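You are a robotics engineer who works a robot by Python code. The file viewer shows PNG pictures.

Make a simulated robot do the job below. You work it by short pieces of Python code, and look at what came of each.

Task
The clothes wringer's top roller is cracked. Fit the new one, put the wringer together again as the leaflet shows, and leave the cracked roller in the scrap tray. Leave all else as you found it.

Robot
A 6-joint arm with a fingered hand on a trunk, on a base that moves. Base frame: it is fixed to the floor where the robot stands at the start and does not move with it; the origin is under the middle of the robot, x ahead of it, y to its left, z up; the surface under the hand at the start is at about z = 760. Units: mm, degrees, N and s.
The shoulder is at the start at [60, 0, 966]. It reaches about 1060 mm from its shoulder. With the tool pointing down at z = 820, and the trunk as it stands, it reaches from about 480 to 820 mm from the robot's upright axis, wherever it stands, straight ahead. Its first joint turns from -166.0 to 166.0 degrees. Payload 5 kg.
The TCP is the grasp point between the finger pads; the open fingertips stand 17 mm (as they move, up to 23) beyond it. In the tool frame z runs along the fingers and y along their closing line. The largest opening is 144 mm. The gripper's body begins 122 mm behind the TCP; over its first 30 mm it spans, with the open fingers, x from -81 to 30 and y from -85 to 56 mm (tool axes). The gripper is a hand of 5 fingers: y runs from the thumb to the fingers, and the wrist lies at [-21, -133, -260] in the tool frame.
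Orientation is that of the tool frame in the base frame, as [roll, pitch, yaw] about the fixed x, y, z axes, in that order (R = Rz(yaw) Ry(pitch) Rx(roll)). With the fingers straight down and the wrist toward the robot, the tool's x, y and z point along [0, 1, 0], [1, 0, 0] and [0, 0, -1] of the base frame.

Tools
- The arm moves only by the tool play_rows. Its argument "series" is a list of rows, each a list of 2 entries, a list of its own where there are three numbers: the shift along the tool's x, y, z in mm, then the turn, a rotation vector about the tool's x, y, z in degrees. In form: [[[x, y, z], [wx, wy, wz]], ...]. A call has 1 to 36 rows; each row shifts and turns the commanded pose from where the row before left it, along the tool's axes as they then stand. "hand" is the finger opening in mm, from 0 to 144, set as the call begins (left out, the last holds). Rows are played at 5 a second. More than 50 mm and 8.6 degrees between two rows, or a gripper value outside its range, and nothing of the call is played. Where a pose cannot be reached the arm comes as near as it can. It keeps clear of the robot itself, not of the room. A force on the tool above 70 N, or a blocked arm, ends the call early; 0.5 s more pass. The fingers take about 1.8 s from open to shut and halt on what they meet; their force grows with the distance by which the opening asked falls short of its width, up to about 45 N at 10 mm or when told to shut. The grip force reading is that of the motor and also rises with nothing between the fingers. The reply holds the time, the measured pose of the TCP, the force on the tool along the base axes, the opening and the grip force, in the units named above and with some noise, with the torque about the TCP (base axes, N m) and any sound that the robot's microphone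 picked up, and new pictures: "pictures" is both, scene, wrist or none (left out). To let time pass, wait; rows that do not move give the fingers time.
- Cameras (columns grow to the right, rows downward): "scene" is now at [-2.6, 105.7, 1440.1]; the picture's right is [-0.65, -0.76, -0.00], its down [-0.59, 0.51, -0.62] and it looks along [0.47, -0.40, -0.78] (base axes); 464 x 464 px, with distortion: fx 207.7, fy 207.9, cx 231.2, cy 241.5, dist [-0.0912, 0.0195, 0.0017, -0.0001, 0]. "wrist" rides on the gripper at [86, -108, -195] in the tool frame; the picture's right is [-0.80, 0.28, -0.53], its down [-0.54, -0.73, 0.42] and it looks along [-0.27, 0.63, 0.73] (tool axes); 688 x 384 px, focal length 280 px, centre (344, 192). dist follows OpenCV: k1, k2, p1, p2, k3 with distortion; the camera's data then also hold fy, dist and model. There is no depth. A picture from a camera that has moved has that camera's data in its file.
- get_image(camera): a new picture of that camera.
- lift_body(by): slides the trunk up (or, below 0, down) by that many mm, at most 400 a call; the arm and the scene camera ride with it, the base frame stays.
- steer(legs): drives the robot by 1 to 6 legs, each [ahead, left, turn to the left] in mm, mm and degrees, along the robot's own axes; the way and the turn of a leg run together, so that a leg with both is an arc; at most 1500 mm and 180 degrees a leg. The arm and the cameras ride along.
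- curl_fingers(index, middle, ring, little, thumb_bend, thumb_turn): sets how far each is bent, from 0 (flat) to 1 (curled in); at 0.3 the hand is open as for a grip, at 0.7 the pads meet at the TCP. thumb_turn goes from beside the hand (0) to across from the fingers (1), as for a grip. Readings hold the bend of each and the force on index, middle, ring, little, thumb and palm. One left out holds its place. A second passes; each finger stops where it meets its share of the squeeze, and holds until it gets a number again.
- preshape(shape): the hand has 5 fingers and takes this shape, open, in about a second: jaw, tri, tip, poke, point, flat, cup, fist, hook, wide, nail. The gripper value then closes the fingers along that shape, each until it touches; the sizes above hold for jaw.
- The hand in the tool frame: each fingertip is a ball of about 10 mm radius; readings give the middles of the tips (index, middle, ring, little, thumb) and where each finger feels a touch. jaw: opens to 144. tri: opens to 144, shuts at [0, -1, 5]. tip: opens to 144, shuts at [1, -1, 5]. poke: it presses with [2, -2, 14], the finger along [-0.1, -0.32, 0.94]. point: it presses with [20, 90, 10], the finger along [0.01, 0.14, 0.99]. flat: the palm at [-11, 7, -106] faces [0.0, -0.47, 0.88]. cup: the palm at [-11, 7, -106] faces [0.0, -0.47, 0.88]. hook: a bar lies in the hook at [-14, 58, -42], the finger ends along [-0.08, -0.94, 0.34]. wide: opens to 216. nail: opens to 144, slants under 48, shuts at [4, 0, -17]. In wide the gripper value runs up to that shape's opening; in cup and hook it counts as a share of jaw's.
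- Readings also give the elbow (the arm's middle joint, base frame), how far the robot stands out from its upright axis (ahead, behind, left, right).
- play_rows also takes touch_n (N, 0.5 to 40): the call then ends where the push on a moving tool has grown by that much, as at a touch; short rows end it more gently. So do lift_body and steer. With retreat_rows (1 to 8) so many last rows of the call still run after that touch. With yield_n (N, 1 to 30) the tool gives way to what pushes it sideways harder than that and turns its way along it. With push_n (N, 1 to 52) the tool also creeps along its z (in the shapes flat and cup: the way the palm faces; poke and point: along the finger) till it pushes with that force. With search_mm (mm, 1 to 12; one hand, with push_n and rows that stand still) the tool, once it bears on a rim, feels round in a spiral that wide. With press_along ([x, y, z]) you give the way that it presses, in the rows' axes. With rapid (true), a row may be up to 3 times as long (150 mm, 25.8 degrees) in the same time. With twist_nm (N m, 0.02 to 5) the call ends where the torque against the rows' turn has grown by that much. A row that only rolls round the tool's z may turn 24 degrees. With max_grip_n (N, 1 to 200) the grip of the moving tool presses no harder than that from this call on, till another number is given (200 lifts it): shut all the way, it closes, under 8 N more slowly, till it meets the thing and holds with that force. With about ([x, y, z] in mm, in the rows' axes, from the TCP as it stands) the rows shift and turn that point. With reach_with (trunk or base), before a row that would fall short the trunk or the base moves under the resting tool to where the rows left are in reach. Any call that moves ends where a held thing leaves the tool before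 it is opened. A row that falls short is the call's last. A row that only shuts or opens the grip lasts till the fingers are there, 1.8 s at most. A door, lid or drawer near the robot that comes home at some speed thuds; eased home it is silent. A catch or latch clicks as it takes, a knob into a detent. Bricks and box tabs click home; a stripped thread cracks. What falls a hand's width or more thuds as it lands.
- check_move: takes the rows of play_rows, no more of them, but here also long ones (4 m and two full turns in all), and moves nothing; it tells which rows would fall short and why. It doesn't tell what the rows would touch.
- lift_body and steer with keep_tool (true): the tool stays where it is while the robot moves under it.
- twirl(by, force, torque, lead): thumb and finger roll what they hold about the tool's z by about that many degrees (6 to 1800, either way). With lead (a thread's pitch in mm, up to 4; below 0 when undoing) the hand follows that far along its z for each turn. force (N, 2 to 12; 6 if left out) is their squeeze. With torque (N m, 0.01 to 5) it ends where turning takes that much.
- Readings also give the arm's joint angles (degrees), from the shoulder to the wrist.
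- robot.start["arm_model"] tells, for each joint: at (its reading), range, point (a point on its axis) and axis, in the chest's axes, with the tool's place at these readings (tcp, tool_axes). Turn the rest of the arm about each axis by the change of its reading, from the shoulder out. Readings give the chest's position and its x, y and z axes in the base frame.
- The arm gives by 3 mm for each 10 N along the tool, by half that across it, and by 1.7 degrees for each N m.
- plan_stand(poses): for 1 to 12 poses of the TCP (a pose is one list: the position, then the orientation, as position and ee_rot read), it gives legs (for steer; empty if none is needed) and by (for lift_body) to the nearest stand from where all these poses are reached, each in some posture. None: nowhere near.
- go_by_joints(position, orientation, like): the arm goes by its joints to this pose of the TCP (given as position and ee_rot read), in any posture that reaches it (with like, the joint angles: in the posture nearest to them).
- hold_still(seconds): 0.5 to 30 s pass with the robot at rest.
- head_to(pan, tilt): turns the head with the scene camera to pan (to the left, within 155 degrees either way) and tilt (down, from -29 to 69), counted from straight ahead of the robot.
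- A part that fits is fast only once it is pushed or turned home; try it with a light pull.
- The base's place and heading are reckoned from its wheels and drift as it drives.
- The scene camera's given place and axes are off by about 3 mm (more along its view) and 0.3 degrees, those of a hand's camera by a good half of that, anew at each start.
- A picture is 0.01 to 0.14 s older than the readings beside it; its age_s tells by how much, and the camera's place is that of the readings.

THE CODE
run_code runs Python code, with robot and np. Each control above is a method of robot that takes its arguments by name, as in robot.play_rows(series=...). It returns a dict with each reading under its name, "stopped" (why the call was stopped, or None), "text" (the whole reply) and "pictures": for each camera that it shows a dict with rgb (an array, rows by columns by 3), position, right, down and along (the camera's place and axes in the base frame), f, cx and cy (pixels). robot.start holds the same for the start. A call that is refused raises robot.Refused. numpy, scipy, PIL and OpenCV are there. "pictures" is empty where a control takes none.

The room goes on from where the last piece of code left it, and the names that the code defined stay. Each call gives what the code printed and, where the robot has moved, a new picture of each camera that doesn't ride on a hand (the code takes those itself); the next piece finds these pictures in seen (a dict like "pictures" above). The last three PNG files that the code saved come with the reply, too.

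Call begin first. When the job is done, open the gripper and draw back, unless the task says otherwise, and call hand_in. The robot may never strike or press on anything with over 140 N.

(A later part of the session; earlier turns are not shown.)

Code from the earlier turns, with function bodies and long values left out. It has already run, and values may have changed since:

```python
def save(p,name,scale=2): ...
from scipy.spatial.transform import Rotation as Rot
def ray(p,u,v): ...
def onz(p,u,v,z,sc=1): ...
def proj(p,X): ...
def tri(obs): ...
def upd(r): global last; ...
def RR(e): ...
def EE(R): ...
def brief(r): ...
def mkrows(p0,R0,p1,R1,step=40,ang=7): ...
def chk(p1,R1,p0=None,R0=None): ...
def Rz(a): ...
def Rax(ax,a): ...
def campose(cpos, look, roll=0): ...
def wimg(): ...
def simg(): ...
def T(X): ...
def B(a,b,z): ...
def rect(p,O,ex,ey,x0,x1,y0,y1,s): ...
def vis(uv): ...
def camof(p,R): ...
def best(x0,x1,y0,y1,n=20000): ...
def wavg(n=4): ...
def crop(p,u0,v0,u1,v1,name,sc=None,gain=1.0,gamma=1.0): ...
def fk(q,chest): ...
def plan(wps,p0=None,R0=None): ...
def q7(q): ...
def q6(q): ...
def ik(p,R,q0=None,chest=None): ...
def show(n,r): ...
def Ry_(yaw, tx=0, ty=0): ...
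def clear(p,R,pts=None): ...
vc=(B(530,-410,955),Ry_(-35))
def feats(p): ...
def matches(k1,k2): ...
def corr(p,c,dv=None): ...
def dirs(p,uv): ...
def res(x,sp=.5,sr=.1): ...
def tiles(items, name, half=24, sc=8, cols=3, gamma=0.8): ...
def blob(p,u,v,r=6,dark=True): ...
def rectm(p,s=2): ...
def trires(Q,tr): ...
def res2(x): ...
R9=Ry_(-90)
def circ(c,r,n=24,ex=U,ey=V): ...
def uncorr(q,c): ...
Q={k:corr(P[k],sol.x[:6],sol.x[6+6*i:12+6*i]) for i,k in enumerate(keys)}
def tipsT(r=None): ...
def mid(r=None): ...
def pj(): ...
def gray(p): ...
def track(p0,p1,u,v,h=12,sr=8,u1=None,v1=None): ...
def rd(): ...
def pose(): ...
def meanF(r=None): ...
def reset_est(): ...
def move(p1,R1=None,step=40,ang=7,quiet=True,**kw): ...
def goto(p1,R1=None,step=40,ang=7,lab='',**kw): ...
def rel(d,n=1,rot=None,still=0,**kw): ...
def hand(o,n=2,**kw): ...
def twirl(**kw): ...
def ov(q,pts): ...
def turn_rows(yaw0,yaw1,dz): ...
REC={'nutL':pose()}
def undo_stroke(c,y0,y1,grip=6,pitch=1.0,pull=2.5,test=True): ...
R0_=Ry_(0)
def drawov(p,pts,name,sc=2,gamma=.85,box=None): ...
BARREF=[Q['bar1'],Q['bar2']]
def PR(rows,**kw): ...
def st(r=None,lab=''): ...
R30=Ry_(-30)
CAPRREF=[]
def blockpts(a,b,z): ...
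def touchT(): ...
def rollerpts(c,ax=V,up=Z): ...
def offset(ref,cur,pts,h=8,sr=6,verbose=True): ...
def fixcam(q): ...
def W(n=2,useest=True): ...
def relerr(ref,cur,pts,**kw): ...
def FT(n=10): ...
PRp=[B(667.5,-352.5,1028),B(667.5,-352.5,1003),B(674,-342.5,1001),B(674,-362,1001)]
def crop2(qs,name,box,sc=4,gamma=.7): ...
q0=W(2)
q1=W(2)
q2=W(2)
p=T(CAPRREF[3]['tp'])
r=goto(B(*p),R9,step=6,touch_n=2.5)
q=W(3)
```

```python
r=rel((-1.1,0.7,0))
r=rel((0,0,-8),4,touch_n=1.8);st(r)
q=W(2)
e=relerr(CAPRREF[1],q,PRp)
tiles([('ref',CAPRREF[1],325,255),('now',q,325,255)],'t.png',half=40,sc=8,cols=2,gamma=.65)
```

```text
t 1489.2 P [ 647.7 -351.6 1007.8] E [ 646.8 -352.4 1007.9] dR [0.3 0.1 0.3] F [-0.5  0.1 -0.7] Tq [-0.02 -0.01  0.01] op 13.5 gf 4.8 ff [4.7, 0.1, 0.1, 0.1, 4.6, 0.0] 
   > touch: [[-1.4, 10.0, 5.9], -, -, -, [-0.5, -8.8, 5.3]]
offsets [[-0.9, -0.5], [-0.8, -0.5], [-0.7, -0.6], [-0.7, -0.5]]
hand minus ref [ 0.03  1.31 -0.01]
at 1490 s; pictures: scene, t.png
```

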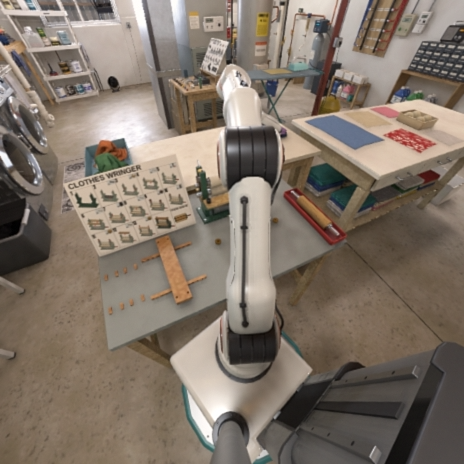

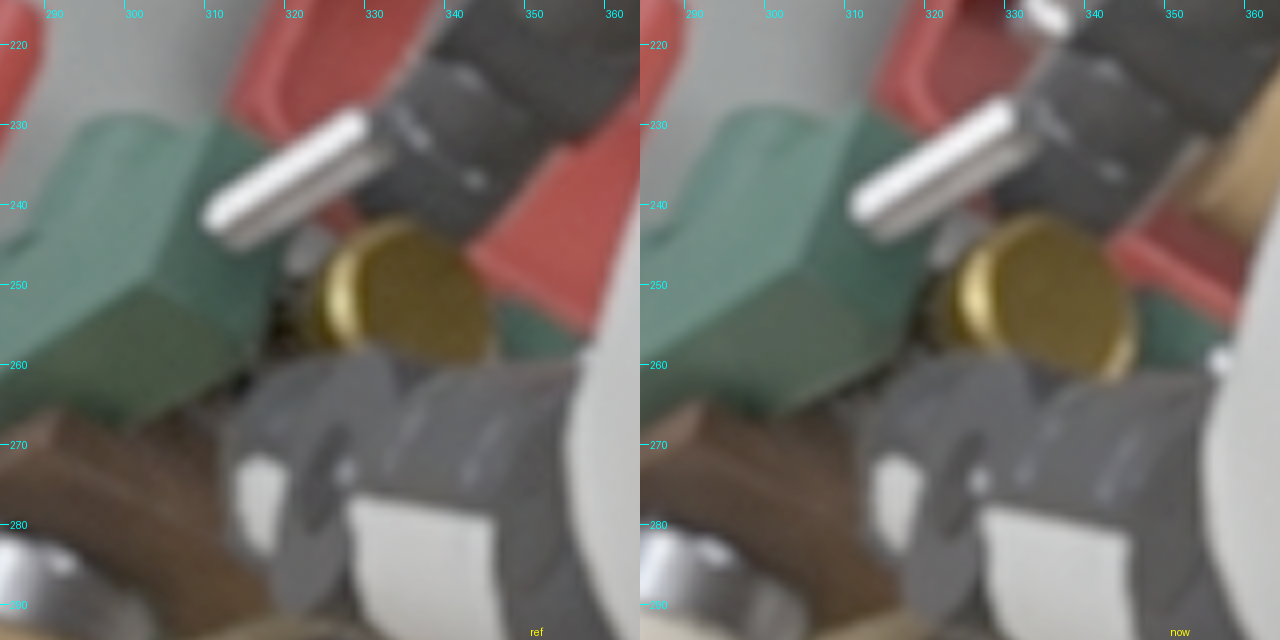

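```python
r=rel((-0.3,-1.0,0))
for i in range(4):
    r=rel((0,0,-2.1),2,touch_n=1.6);st(r)
    F,Tq=FT(3);print(F.round(2),Tq.round(0))
    if r['stopped'] or F[2]>1.0: break
q=W(2)
e=relerr(Q['capR1'],q,PRp)
tiles([('ref',Q['capR1'],325,255),('now',q,325,255)],'t.png',half=40,sc=8,cols=2,gamma=.65)
```

```text
t 1490.9 P [ 647.4 -352.6 1004.6] E [ 646.8 -353.3 1005.7] dR [0.3 0.  0.3] F [ 0.9  0.6 -0.2] Tq [ 0.01 -0.02  0.  ] op 13.5 gf 4.6 ff [4.6, 0.0, 0.0, 0.0, 4.6, 0.0] 
   > touch: [[-0.7, 10.2, 5.9], -, -, -, [-1.8, -10.1, 4.0]]
[-0.05  0.08 -0.27] [ 4. 11.  7.]
 t 1492.4 P [ 648.2 -353.1 1004.5] E [ 646.9 -353.3 1003.7] dR [0.3 0.1 0.3] F [ 0.4 -0.5 -0.3] Tq [-0.05 -0.   -0.04] op 11.9 gf 5.4 ff [4.9, 0.0, 0.1, 0.0, 4.9, 0.0] 
   > touch: [[0.7, 8.5, 5.7], -, -, -, [-1.8, -11.4, 4.7]]
[ 0.04 -0.02 -0.58] [ -2.  20. -10.]
 t 1494.4 P [ 647.1 -353.6 1003.2] E [ 646.9 -353.3 1001.8] dR [0.3 0.  0.3] F [ 0.7  0.3 -0.6] Tq [0.   0.   0.02] op 13.2 gf 5.2 ff [5.1, 0.0, 0.1, 0.0, 4.9, 0.0] 
   > touch: [[0.5, 9.8, 5.5], -, -, -, [-0.8, -11.1, 5.0]]
[ 0.01  0.11 -0.32] [ 7. 12. -3.]
 t 1495.9 P [ 646.8 -352.9 1000.5] E [ 646.9 -353.3  999.8] dR [0.3 0.1 0.3] F [0.  0.2 0.4] Tq [-0.03 -0.01  0.  ] op 13.2 gf 5.2 ff [5.1, 0.0, 0.0, 0.0, 5.0, 0.0] 
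   > touch: [[-0.1, 10.2, 6.6], -, -, -, [-0.9, -10.3, 5.1]]
[-0.11  0.02  0.91] [-3. -1.  0.]
offsets [[-1.0, -0.6], [-0.7, -0.6], [-0.9, -0.1], [-0.9, -0.6]]
hand minus ref [ 0.44  0.45 -0.02]
at 1498 s; pictures: scene, t.png
```

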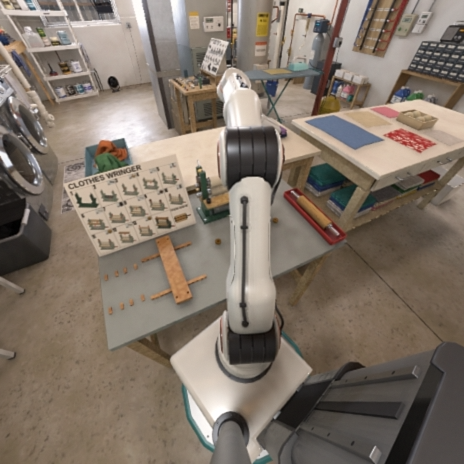

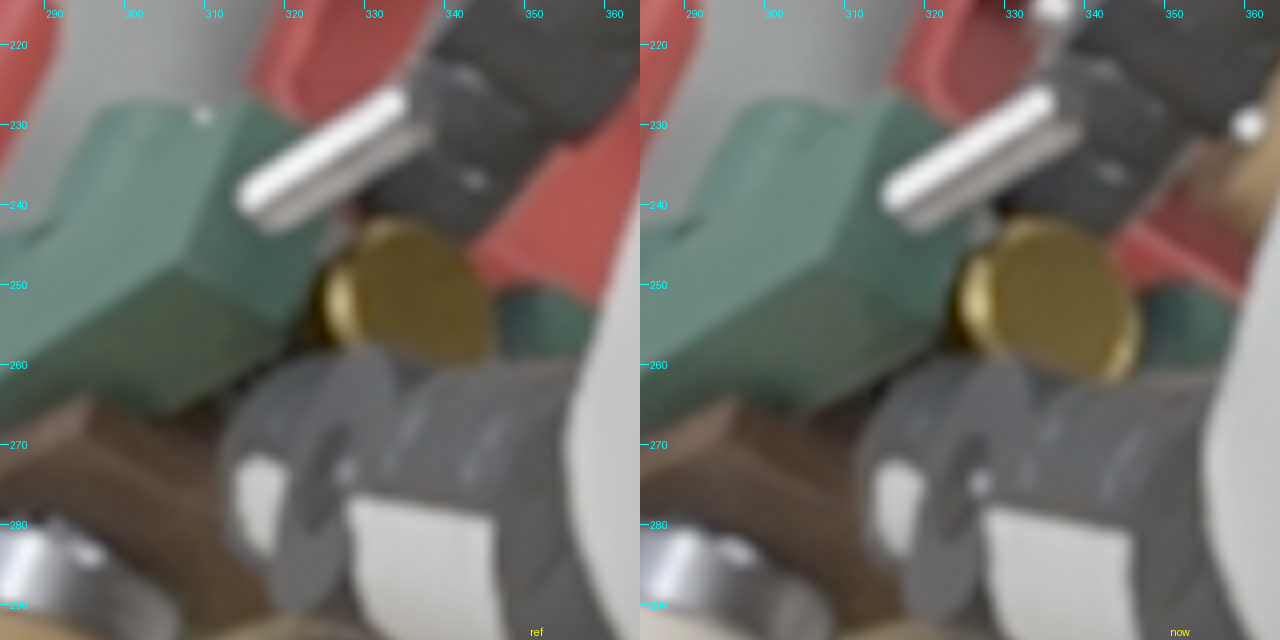

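```python
hand(0,2,max_grip_n=2)
r=hand(26,1);r=hand(36,1);st(r)
q=W(2)
tiles([('ref',Q['capR0'],325,255),('now',q,325,255)],'t.png',half=40,sc=8,cols=2,gamma=.65)
r=rel((0,0,20),3,touch_n=3);st(r)
r=goto(B(647,-353,1080),R9)
r=move(B(530,-320,1075),Ry_(-60))
r=move(B(510,-260,960),Ry_(-50));r=goto(*vc)
Q['c9']=W(2)
u,v=np.ravel(proj(Q['c9'],B(647,-353,990)))[:2]
tiles([('c3',Q['c3'],u,v),('now',Q['c9'],u,v)],'t2.png',half=50,sc=7,cols=2,gamma=.65)
```

```text
t 1500.7 P [ 648.6 -354.   998.9] E [ 646.9 -353.3  999.8] dR [0.3 0.  0.3] F [-0.2  0.1  0.1] Tq [ 0.   -0.01  0.  ] op 32.7 gf 0.1 ff [0.0, 0.0, 0.0, 0.1, 0.1, 0.0] 
 t 1502.6 P [ 647.3 -352.7 1021. ] E [ 647.  -353.2 1019.9] dR [0.3 0.  0.3] F [ 0.2 -0.3  0.2] Tq [ 0.01  0.02 -0.03] op 32.7 gf 0.1 ff [0.1, 0.1, 0.0, 0.1, 0.0, 0.0] 
 t 1503.5 P [ 646.8 -353.5 1080.9] E [ 647.  -353.1 1080.1] dR [-0.4 -0.1 -0.2] F [ 0.1 -0.1  0.6] Tq [ 0.03  0.02 -0.03] op 32.7 gf 0.1 ff [0.0, 0.0, 0.0, 0.1, 0.0, 0.1] 
 t 1508.2 P [ 530.8 -409.9  953.7] E [ 530.2 -410.   954.7] dR [ 0.1  0.2 54.8] F [ 0.2 -0.3  0. ] Tq [-0.03 -0.02  0.  ] op 32.6 gf 0.1 ff [0.0, 0.1, 0.0, 0.0, 0.0, 0.0]
at 1509 s; pictures: scene, t.png, t2.png
```

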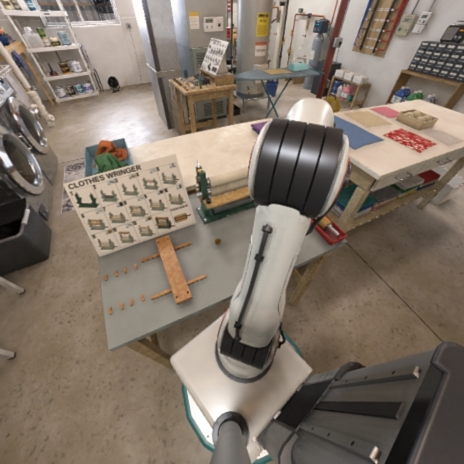

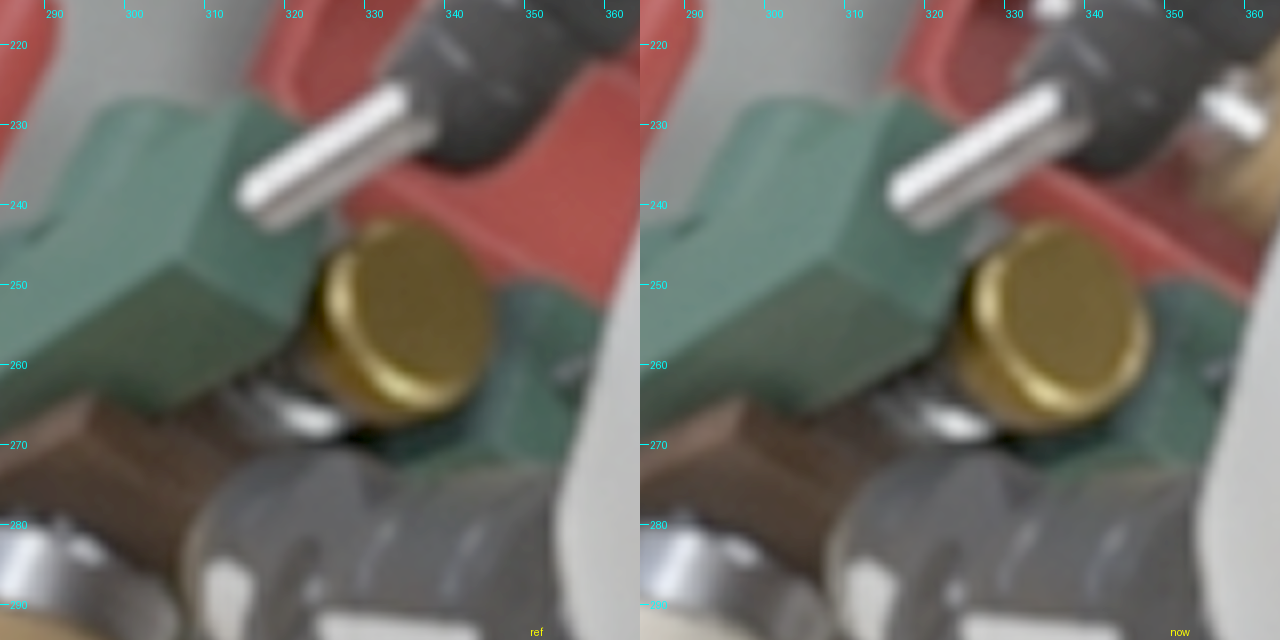

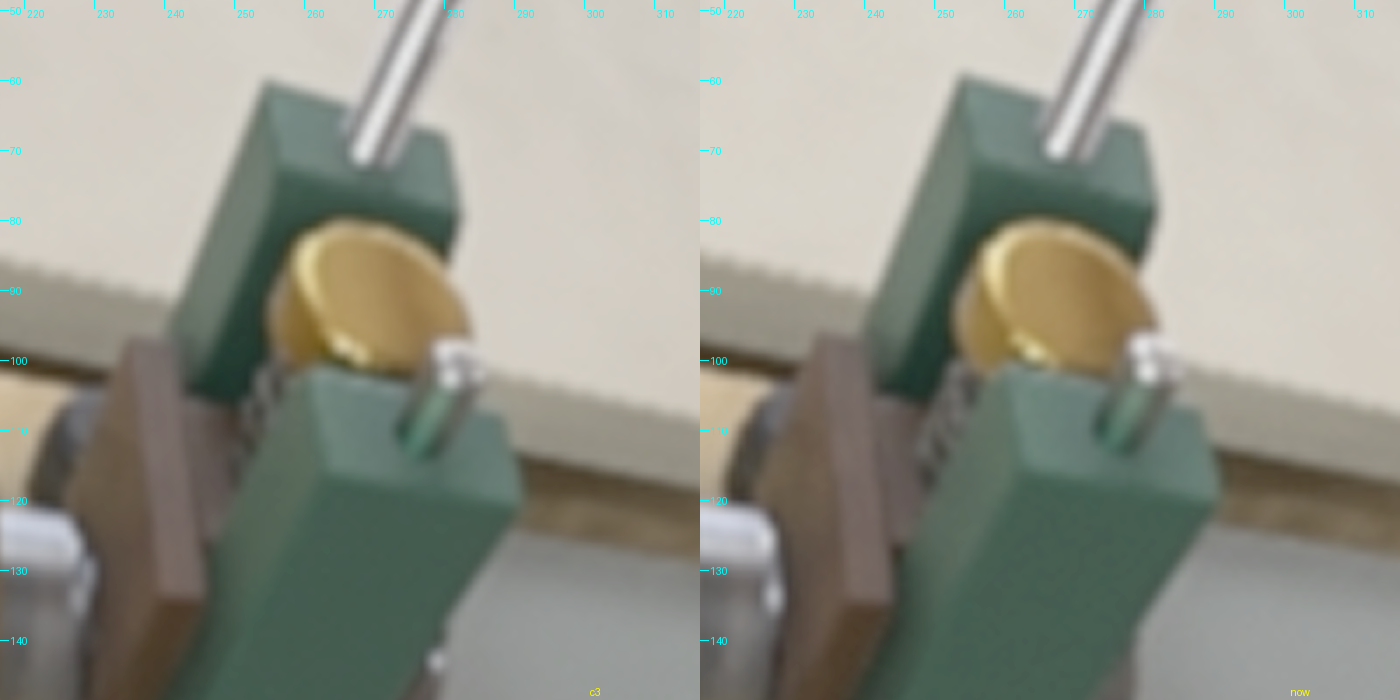

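```python
r=move(B(510,-260,980),Ry_(-50))
r=move(B(500,-60,980),Ry_(-70));st(r)
r=move(B(440,110,930),R9);st(r)
upd(robot.preshape(shape='tri'))
r=hand(80,2,max_grip_n=22);st(r)
p6=Q['bar6']['tp'];print(T(p6),T(REC['barpark'][0]),T(Q['bar5']['tp']),T(Q['bar4']['tp']))
print(np.round(Rot.from_matrix(REC['barpark'][1].T@R9).as_rotvec(degrees=True),2))
r=goto(p6,R9,step=20)
q=W(3)
crop2([Q['bar6'],q],'t.png',(100,60,500,384),sc=2)
```

```text
t 1512.4 P [500.6 -60.2 978.2] E [500.4 -60.1 978.9] dR [ 0.2 -0.2 20.1] F [-1.1  0.4  0.5] Tq [0.03 0.02 0.  ] op 32.6 gf 0.1 ff [0.0, 0.1, 0.0, 0.0, 0.0, 0.0] 
 t 1514.0 P [439.7 111.4 930.7] E [439.8 110.9 930.4] dR [-0.1 -0.2 -0.1] F [-0.3  0.6 -0.5] Tq [0.   0.   0.01] op 33.1 gf 0.0 ff [0.1, 0.0, 0.1, 0.0, 0.0, 0.0] 
 t 1516.7 P [439.7 111.8 930.6] E [439.8 110.9 930.4] dR [ 0.  -0.1  0.1] F [ 0.1 -0.   0.2] Tq [-0.03  0.02 -0.01] op 79.6 gf 0.1 ff [0.1, 0.0, 0.1, 0.1, 0.0, 0.0] 
[431.74 125.08 820.59] [431.69 125.15 780.2 ] [431.69 125.15 780.2 ] [432.82 125.29 780.8 ]
[-0.05 -0.05  0.03]
 t 1518.4 P [432.3 125.  820.7] E [432.  125.1 820.6] dR [-0. -0. -0.] F [-0.9  0.2 -0.9] Tq [0.01 0.01 0.  ] op 79.8 gf 0.1 ff [0.1, 0.0, 0.0, 0.1, 0.0, 0.0]
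at 1519 s; pictures: scene, t.png
```

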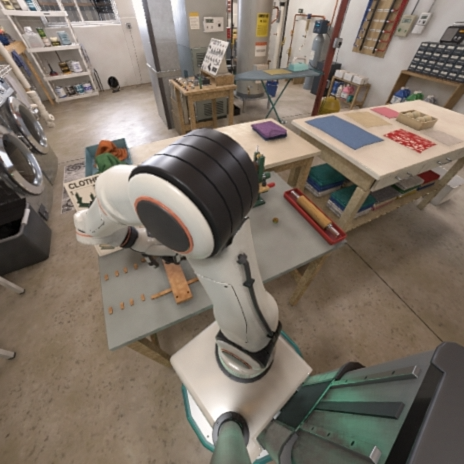

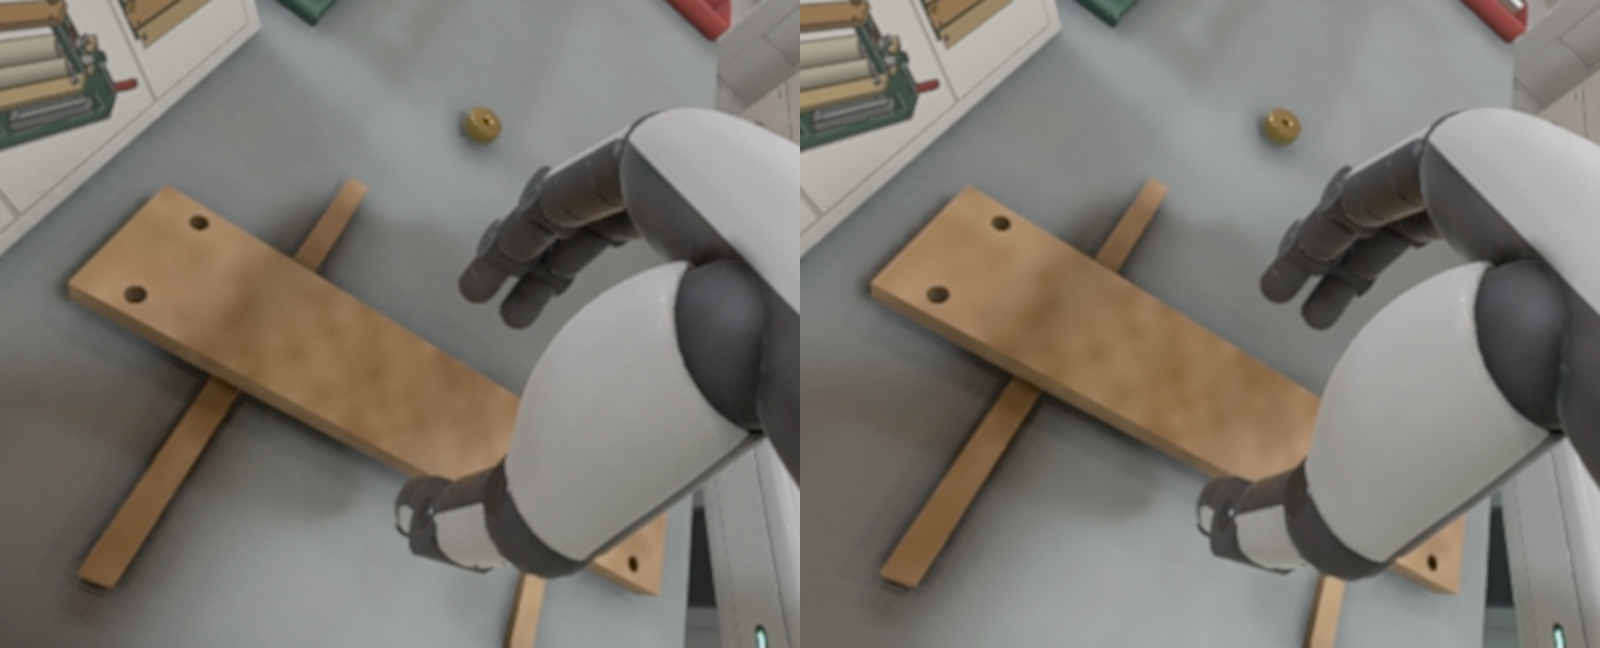

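```python
r=goto(REC['barpark'][0],R9,step=6,touch_n=3)
q=W(3)
HP=[(208,147),(173,185),(447,339)]
for nm,ref in (('bar5',Q['bar5']),('bar4',Q['bar4']),('ref0',BARREF[0]),('ref5',BARREF[5])):
    print(nm,[np.round(track(ref,q,u,v,9,8),2) for u,v in HP])
tiles([('ref5',BARREF[5],u,v) for u,v in HP]+[('now',q,u,v) for u,v in HP],'t.png',half=20,sc=8,cols=3,gamma=.7)
```

```text
t 1522.3 P [431.3 125.6 780.5] E [431.6 125.2 780.3] dR [0.1 0.  0. ] F [-0.1 -0.   0.2] Tq [ 0.01 -0.02  0.  ] op 79.8 gf 0.0 ff [0.0, 0.0, 0.0, 0.0, 0.0, 0.0] 
bar5 [array([ 0.61, -0.39]), array([ 0.28, -0.47]), array([ 0.37, -0.09])]
bar4 [array([ 0.46, -1.75]), array([ 0.29, -1.7 ]), array([ 0.48, -1.08])]
ref0 [array([ 2.26, -2.79]), array([-0.7 , -1.63]), array([-0.25,  0.8 ])]
ref5 [array([ 0.44, -1.7 ]), array([ 0.17, -1.96]), array([1.18, 0.76])]
at 1523 s; pictures: scene, t.png
```

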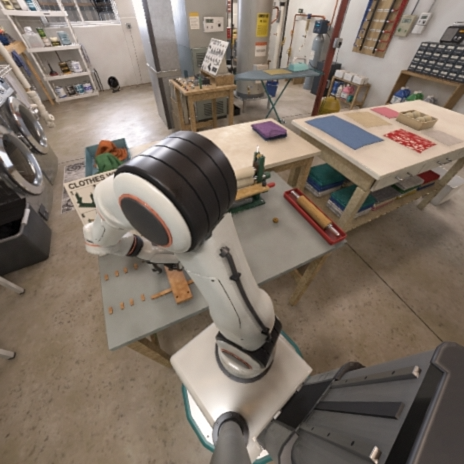

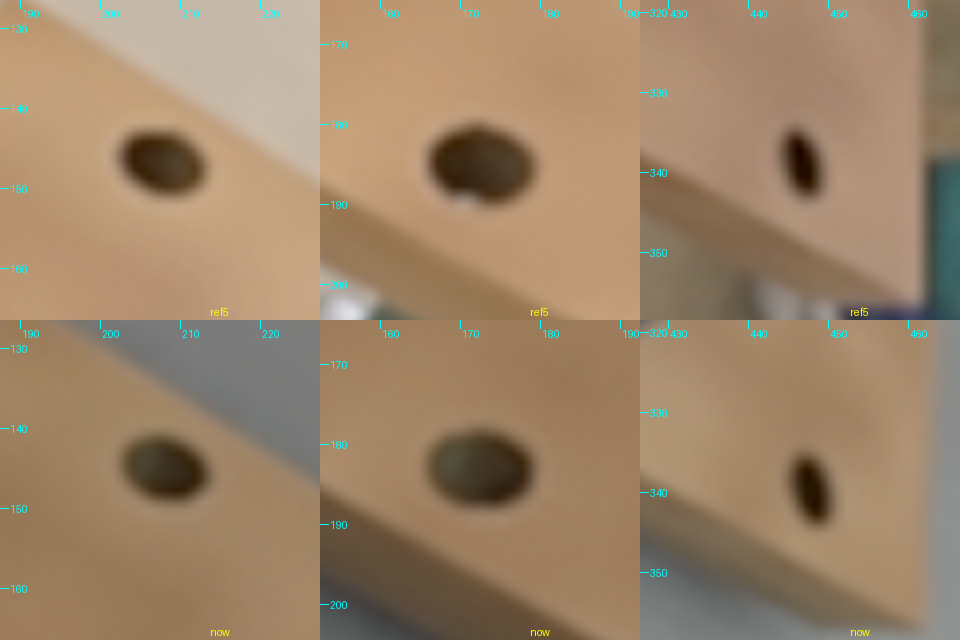

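```python
r=hand(66,1,max_grip_n=8)
r=hand(0,2,max_grip_n=8);st(r)
r=hand(0,3,max_grip_n=22);st(r)
q=W(2)
print([np.round(track(BARREF[5],q,u,v,9,8),2) for u,v in HP])
r=rel((0,0,30),6);st(r)
q=W(3)
print([np.round(track(BARREF[5],q,u,v,9,8),2) for u,v in HP])
print(FT(4))
tiles([('ref5',BARREF[5],u,v) for u,v in HP]+[('now',q,u,v) for u,v in HP],'t.png',half=20,sc=8,cols=3,gamma=.7)
crop2([BARREF[5],q],'t2.png',(100,60,500,384),sc=2)
```

```text
t 1526.2 P [431.2 125.4 780.4] E [431.6 125.2 780.3] dR [-0.   0.1  0.1] F [0.1 0.2 0.1] Tq [-0.04 -0.    0.01] op 51.2 gf 7.9 ff [3.8, 4.1, 0.1, 0.0, 7.5, 0.0] 
   > touch: [[11.6, 27.1, 6.0], [-12.0, 27.4, 6.2], -, -, [0.1, -28.9, 3.4]]
 t 1527.0 P [431.3 125.6 780.5] E [431.6 125.2 780.3] dR [0.1 0.  0. ] F [ 0.3 -0.4 -0.4] Tq [-0.06 -0.01 -0.05] op 48.6 gf 21.9 ff [9.8, 10.1, 0.0, 0.0, 19.9, 0.0] 
   > touch: [[12.7, 26.9, 5.3], [-13.2, 28.0, 5.9], -, -, [0.0, -29.4, 4.4]]
[array([ 1.44, -2.12]), array([ 0.93, -2.97]), array([0.98, 2.12])]
 t 1529.3 P [432.3 125.  810.3] E [431.7 125.2 810.4] dR [0.1 0.  0. ] F [ 0.  -0.5 -2.7] Tq [0.01 0.03 0.03] op 47.5 gf 22.2 ff [9.8, 10.6, 0.1, 0.0, 20.6, 0.1] 
   > touch: [[13.3, 26.3, 5.3], [-12.5, 27.0, 6.2], -, -, [-1.3, -29.3, 3.3]]
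[array([-0.04, -0.33]), array([-0.13, -0.32]), array([1.66, 0.18])]
(array([-0.03,  0.11, -2.09]), array([9.66, 2.59, 0.  ]))
at 1531 s; pictures: scene, t.png, t2.png
```

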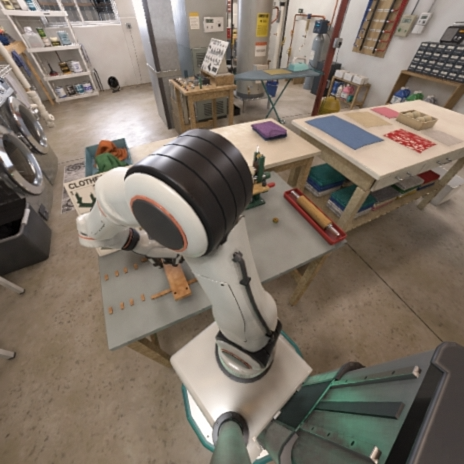

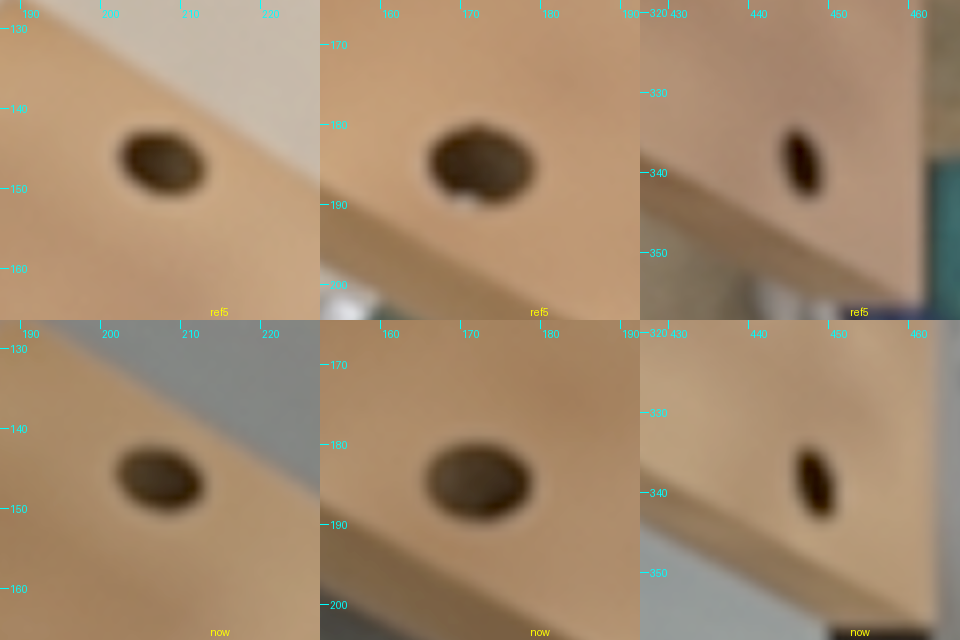

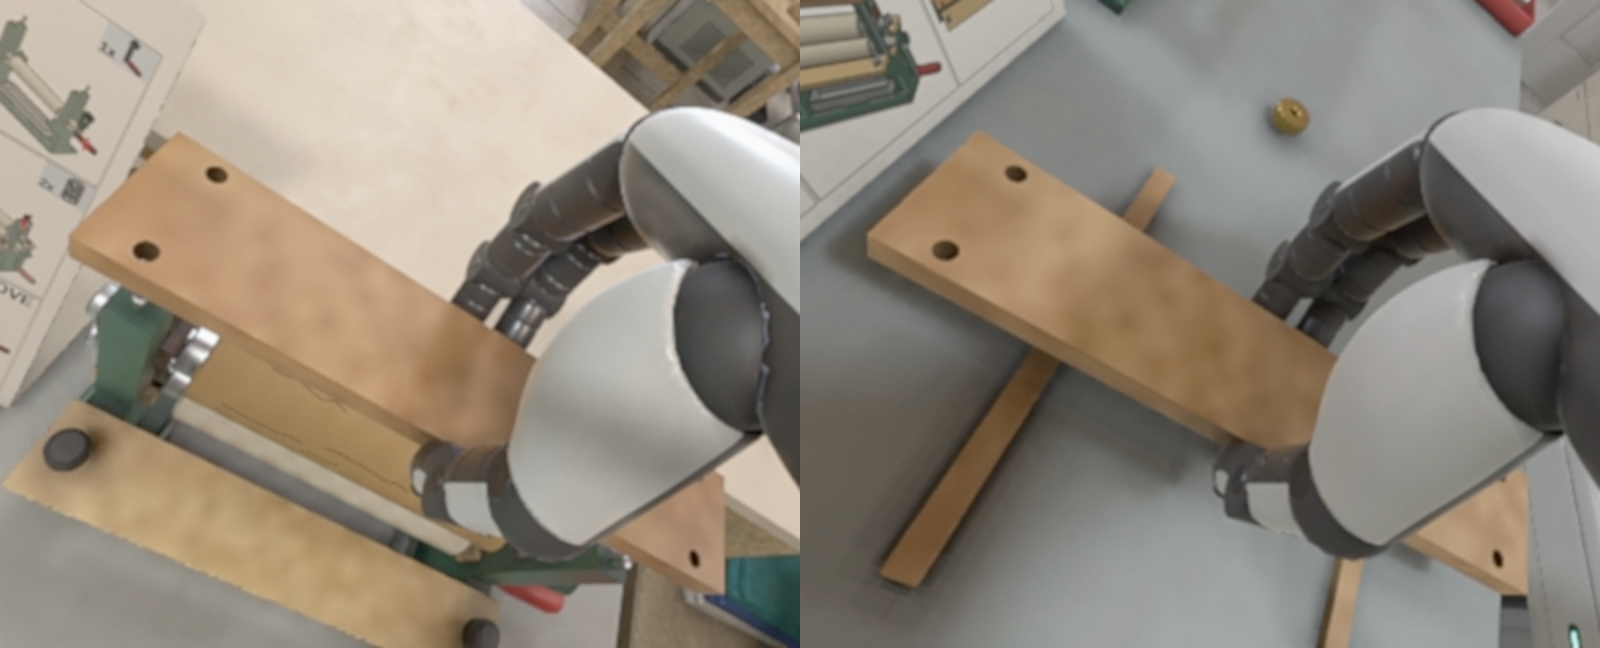

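```python
r=move(B(450,100,1060),R9,step=30);st(r)
r=move(B(540,-120,1090),Ry_(-30),step=30,ang=6);st(r)
r=move(B(646,-222,1090),R0_,step=30,ang=6);st(r)
p5=BARREF[5]['tp'];print(T(p5), np.round(Rot.from_matrix(REC['bar'][1]@R0_.T).as_rotvec(degrees=True),2))
r=goto(B(*(T(p5)+[0,0,0])),REC['bar'][1],step=6,touch_n=2.5)
q=W(3);Q['bar7']=q
print([np.round(track(BARREF[5],q,u,v,9,8),2) for u,v in HP])
crop2([BARREF[5],q],'t2.png',(100,60,500,384),sc=2)
print(list(q.keys()))
```

```text
t 1533.7 P [ 452.    98.1 1060.7] E [ 451.1   99.  1060.4] dR [-0.   0.1  0.1] F [-0.1  0.1 -1.8] Tq [-0.    0.01  0.01] op 47.8 gf 22.1 ff [10.6, 10.5, 0.0, 0.0, 21.0, 0.0] 
   > touch: [[13.3, 28.3, 5.3], [-13.6, 26.4, 5.7], -, -, [0.6, -29.5, 3.5]]
 t 1536.1 P [ 539.8 -120.2 1090.2] E [ 539.8 -120.1 1090.2] dR [ 0.2  0.  60.1] F [ 0.2 -0.  -1.2] Tq [-0.03  0.03  0.  ] op 47.8 gf 22.0 ff [10.4, 10.5, 0.1, 0.1, 20.9, 0.1] 
   > touch: [[12.6, 27.1, 6.1], [-12.5, 27.5, 6.6], -, -, [0.1, -28.8, 4.6]]
 t 1538.1 P [ 643.9 -221.5 1090. ] E [ 644.7 -221.7 1090.4] dR [ 0.   0.  89.7] F [-0.6  0.4 -2.3] Tq [-0.03  0.02  0.  ] op 48.8 gf 21.9 ff [10.9, 11.1, 0.1, 0.0, 21.9, 0.0] 
   > touch: [[12.1, 27.3, 5.6], [-13.0, 27.0, 5.5], -, -, [-0.4, -29.3, 4.0]]
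[ 646.2  -221.77 1054.71] [ 0.01  0.02 -0.06]
 t 1540.6 P [ 645.2 -222.  1053.2] E [ 645.9 -221.8 1054.5] dR [ 0.1  0.1 89.7] F [-0.5 -0.3 -2.9] Tq [-0.01 -0.04  0.  ] op 48.8 gf 22.3 ff [10.8, 11.1, 0.0, 0.0, 21.9, 0.0] 
   > touch: [[11.3, 27.5, 5.2], [-13.2, 27.3, 4.5], -, -, [-0.4, -29.7, 4.2]]
[array([-0.67,  0.41]), array([-0.58,  0.53]), array([2.72, 0.71])]
['position', 'right', 'down', 'along', 'f', 'cx', 'cy', 'age_s', 'rgb', 'tp', 'tR', 'tips']
at 1542 s; pictures: scene, t2.png
```

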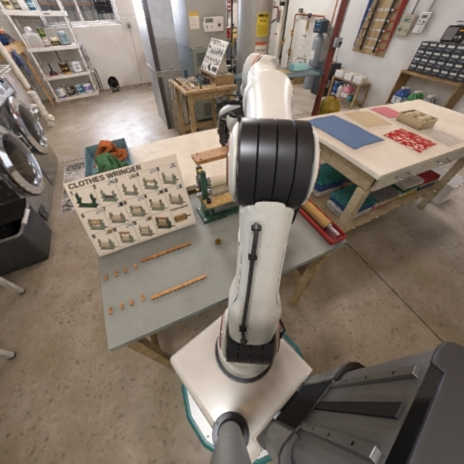

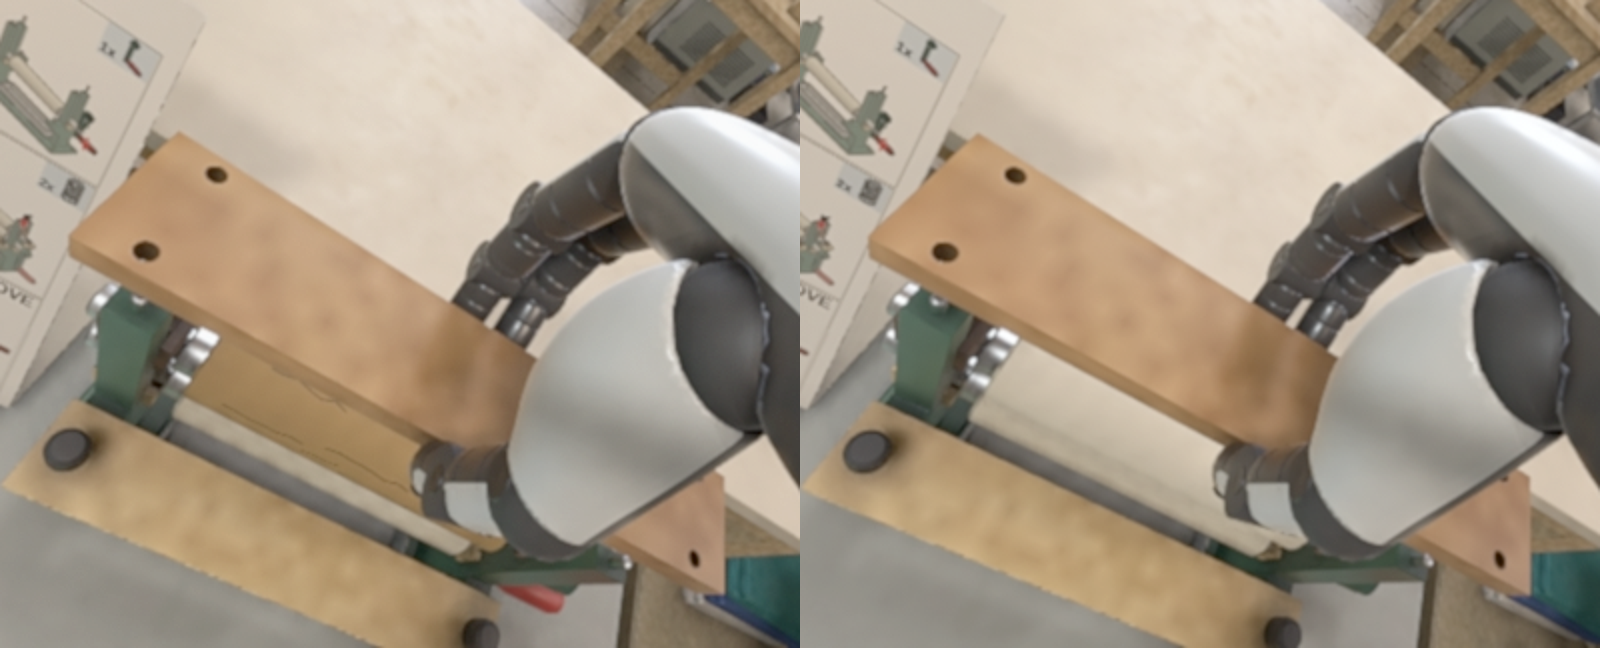

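```python
from scipy.optimize import least_squares
def barfit(ref,q,pix=None,h=8):
    pix=pix or [(208,147),(173,185),(447,339),(190,127),(135,180),(461,300),(461,355)]
    ztop=ref['tp'][2]+2.3
    X=[];obs=[]
    for u,v in pix:
        s=track(ref,q,u,v,h,6)
        if s is None: continue
        X.append(onz(ref,u,v,ztop));obs.append(np.array([u,v])+s)
    X=np.array(X);obs=np.array(obs);c=ref['tp']
    def f(x):
        Y=(Rot.from_rotvec(np.radians(B(*x[3:]))).apply(X-c))+c+B(*x[:3])
        return np.r_[(proj(ref,Y)-obs).ravel()/.25,x[:3]/2,x[3:]/[1.5,1.5,1.5]]
    s=least_squares(f,np.zeros(6));print('bar in hand vs ref',s.x.round(2),'res',np.round(s.fun[:-6]*.25,1));return s.x,T(X)
x,X=barfit(BARREF[5],q,HP);print(X.round(1))
x,X=barfit(BARREF[5],q,HP+[(190,127),(135,180)])
for i in range(5): 
    print(i,T(BARREF[i]['tp']).round(1),[np.round(track(BARREF[5],BARREF[i],u,v,9,8),2) for u,v in HP+[(461,355)]])
# wringer features
WP=[onz(BARREF[5],u,v,z) for u,v,z in ((133,284,905),(341,377,905),(413,341,1010),(165,215,1001),(150,250,930),(125,150,960))]
print(T(np.array(WP)).round(0))
e=relerr(BARREF[5],q,WP)
tiles([('ref5',BARREF[5],170,205),('ref5',BARREF[5],430,335),('now',q,170,205),('now',q,430,335)],'t.png',half=40,sc=7,cols=2,gamma=.7)
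```

```text
bar in hand vs ref [-0.62  0.09  1.5  -0.74  0.05 -0.06] res [ 0.1  0.1 -0.1 -0.  -0.  -0. ]
[[ 664.3  -93.3 1057. ]
 [ 624.3  -93.6 1057. ]
 [ 626.1 -353.3 1057. ]]
bar in hand vs ref [-0.33  0.35  1.08 -1.02  0.26 -0.26] res [ 0.2  0.1  0.  -0.4 -0.  -0.   0.   0.  -0.2  0.3]
0 [ 646.2 -222.4 1014.5] [array([-1.86,  1.24]), array([ 0.8 , -0.41]), array([ 1.44, -0.04]), array([ 1.46, -3.73])]
1 [ 646.4 -222.  1022.6] [array([-2.18,  0.01]), array([ 0.64, -0.5 ]), array([-0.02,  0.48]), array([-0.06, -2.65])]
2 [ 646.3 -222.  1030.7] [array([ 1.19, -1.39]), array([ 1.11, -1.43]), array([-0.12,  0.87]), array([-0.18, -1.77])]
3 [ 646.3 -221.8 1038.6] [array([ 0.65, -0.25]), array([ 0.47, -0.54]), array([0.64, 0.79]), array([ 0.84, -1.2 ])]
4 [ 646.3 -221.8 1046.6] [array([-0.52,  0.78]), array([-0.27,  1.51]), array([ 0.47, -1.18]), array([ 0.5 , -0.86])]
[[ 584.  -95.  905.]
 [ 585. -347.  905.]
 [ 627. -357. 1010.]
 [ 624.  -92. 1001.]
 [ 612.  -90.  930.]
 [ 675.  -20.  960.]]
offsets [[-0.9, -0.4], [0.6, -0.8], [0.8, -0.6], [-1.1, 0.1], [-0.1, 0.1], [-1.2, 0.2]]
hand minus ref [ 0.24  0.11 -0.18]
at 1542 s; pictures: t.png
```

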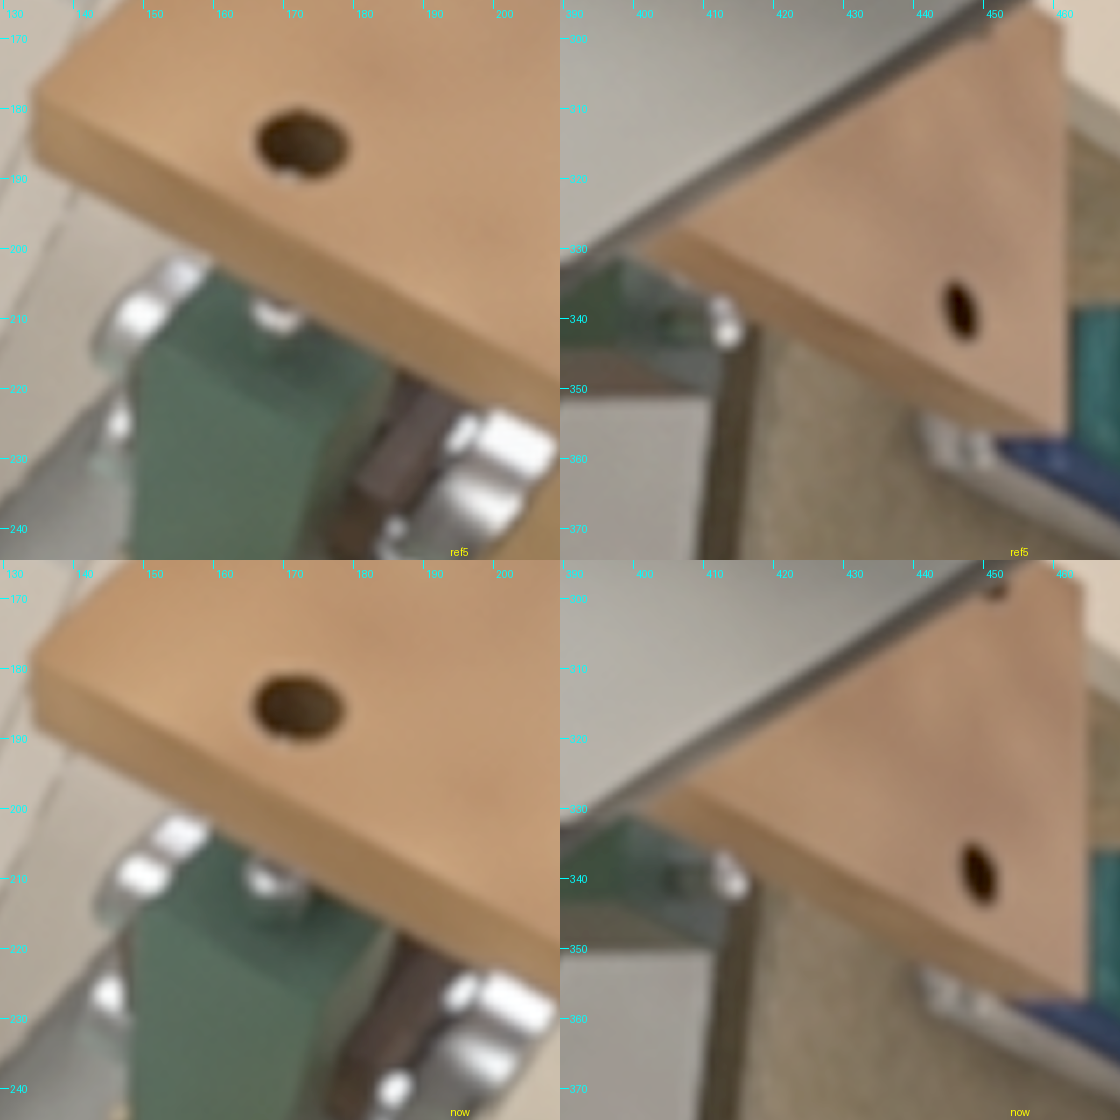

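```python
tiles([(f'ref{i}',BARREF[i],207,145) for i in range(6)]+[(f'ref{i}',BARREF[i],173,185) for i in range(6)]+[(f'ref{i}',BARREF[i],447,339) for i in range(6)],'t.png',half=14,sc=9,cols=6,gamma=.8)
print([k for k in Q if 'bar' in k])
```

```text
['bar0', 'bar1', 'bar2', 'bar3', 'bar4', 'bar5', 'bar6', 'bar7']
at 1542 s; pictures: t.png
```

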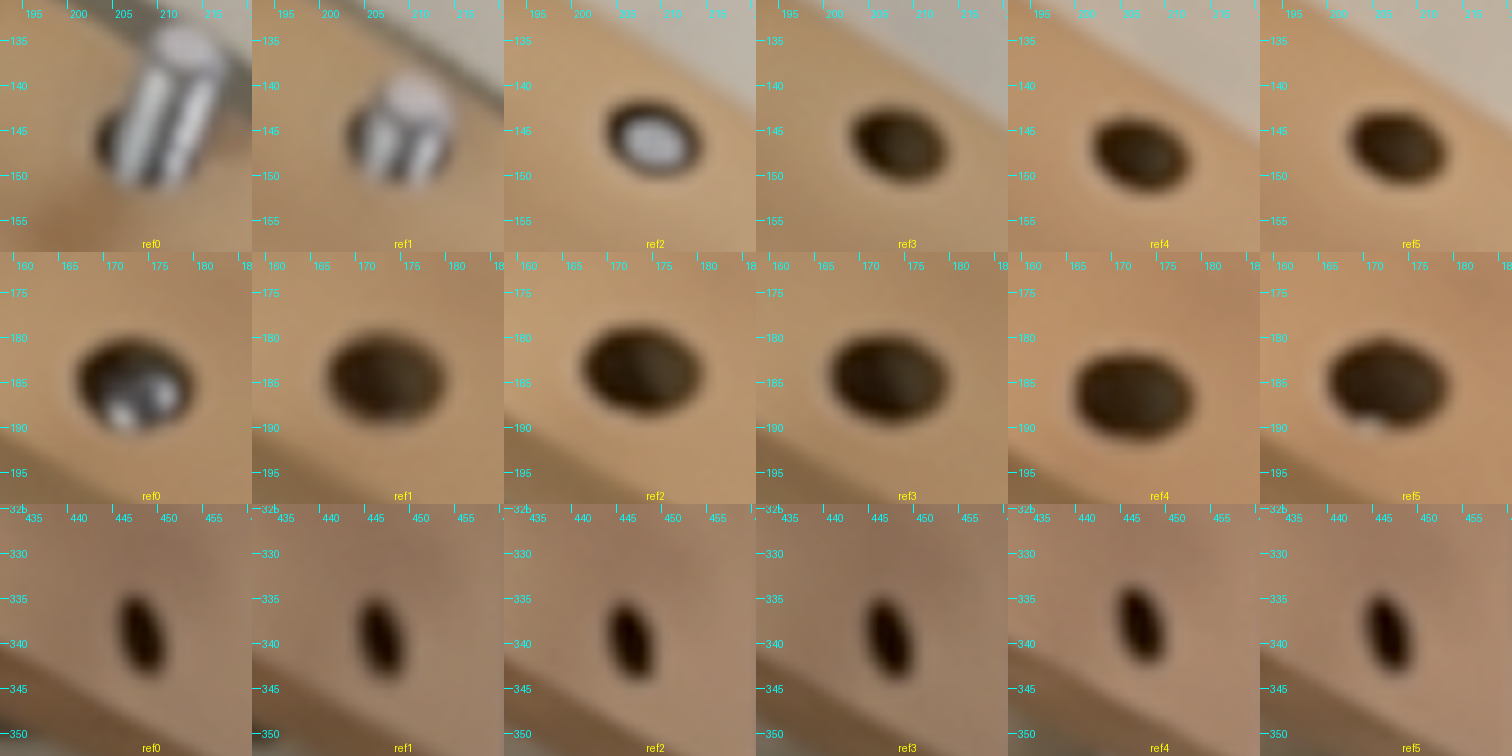

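```python
r=rel((1.5,0,0),1,rot=(0.8,0,0),still=2)
F0,T0=FT(4);print(F0.round(2),T0.round(0))
r=rel((0,0,-8),3,touch_n=1.8);st(r)
for i in range(4):
    r=rel((0,0,-2),2,touch_n=1.6);st(r)
    F,Tq=FT(3);print((F-F0).round(2),(Tq-T0).round(0))
    if r['stopped'] or (F-F0)[2]>1.0: break
q=W(3)
print([np.round(track(BARREF[5],q,u,v,9,8),2) for u,v in HP])
tiles([('ref3',BARREF[3],185,180),('ref3',BARREF[3],430,335),('now',q,185,180),('now',q,430,335)],'t.png',half=44,sc=7,cols=2,gamma=.7)
```

```text
[ 0.1   0.23 -1.79] [ 29. -10. -12.]
 t 1544.5 P [ 647.2 -221.6 1045.9] E [ 647.5 -221.9 1046.4] dR [ 0.3 -0.5 90.2] F [ 0.1  0.3 -1.8] Tq [-0.01  0.02  0.01] op 47.6 gf 22.2 ff [10.1, 11.2, 0.0, 0.0, 21.2, 0.0] 
   > touch: [[12.3, 26.8, 6.5], [-12.5, 26.7, 4.9], -, -, [-0.1, -29.2, 4.0]]
 t 1545.2 P [ 648.  -222.8 1044.6] E [ 647.6 -222.  1044.6] dR [ 0.3 -0.5 90.2] F [-0.2  0.  -3.3] Tq [-0.03  0.01  0.02] op 47.6 gf 21.9 ff [10.1, 11.1, 0.1, 0.0, 21.2, 0.0] 
   > touch: [[11.7, 27.1, 5.8], [-12.2, 27.6, 4.8], -, -, [0.0, -28.7, 4.5]]
[-0.31  0.04  0.14] [-34.   5.  26.]
 t 1546.7 P [ 648.  -222.4 1042.4] E [ 647.6 -222.1 1042.6] dR [ 0.3 -0.5 90.2] F [ 0.7  0.5 -1.6] Tq [-0.   -0.02 -0.01] op 47.6 gf 22.2 ff [10.1, 10.9, 0.0, 0.1, 21.2, 0.1] 
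   > touch: [[11.5, 27.2, 5.9], [-12.6, 26.9, 4.6], -, -, [0.2, -29.4, 3.7]]
[-0.08 -0.42 -0.28] [-35.   9.   9.]
 t 1548.3 P [ 647.7 -222.8 1038.9] E [ 647.7 -222.2 1040.5] dR [ 0.3 -0.5 90.2] F [ 0.   0.6 -2.4] Tq [-0.01 -0.01 -0.01] op 47.6 gf 22.0 ff [10.2, 10.9, 0.0, 0.0, 21.2, 0.0] 
   > touch: [[11.2, 26.6, 6.5], [-12.2, 26.5, 3.9], -, -, [0.2, -30.2, 3.5]]
[-0.03 -0.01  0.  ] [-35.  22.   2.]
 t 1549.8 P [ 648.4 -222.7 1037.8] E [ 647.8 -222.3 1038.5] dR [ 0.3 -0.5 90.1] F [-0.3 -0.1 -2.2] Tq [ 0.03 -0.04 -0.01] op 47.6 gf 22.1 ff [10.2, 11.0, 0.1, 0.0, 21.2, 0.0] 
   > touch: [[11.9, 26.5, 6.0], [-12.5, 27.1, 5.0], -, -, [0.1, -28.4, 3.4]]
[-0.06 -0.11  0.08] [-16.  14.  22.]
[array([ 0.31, -0.92]), array([-0.02, -1.31]), array([1.86, 1.7 ])]
at 1552 s; pictures: scene, t.png
```

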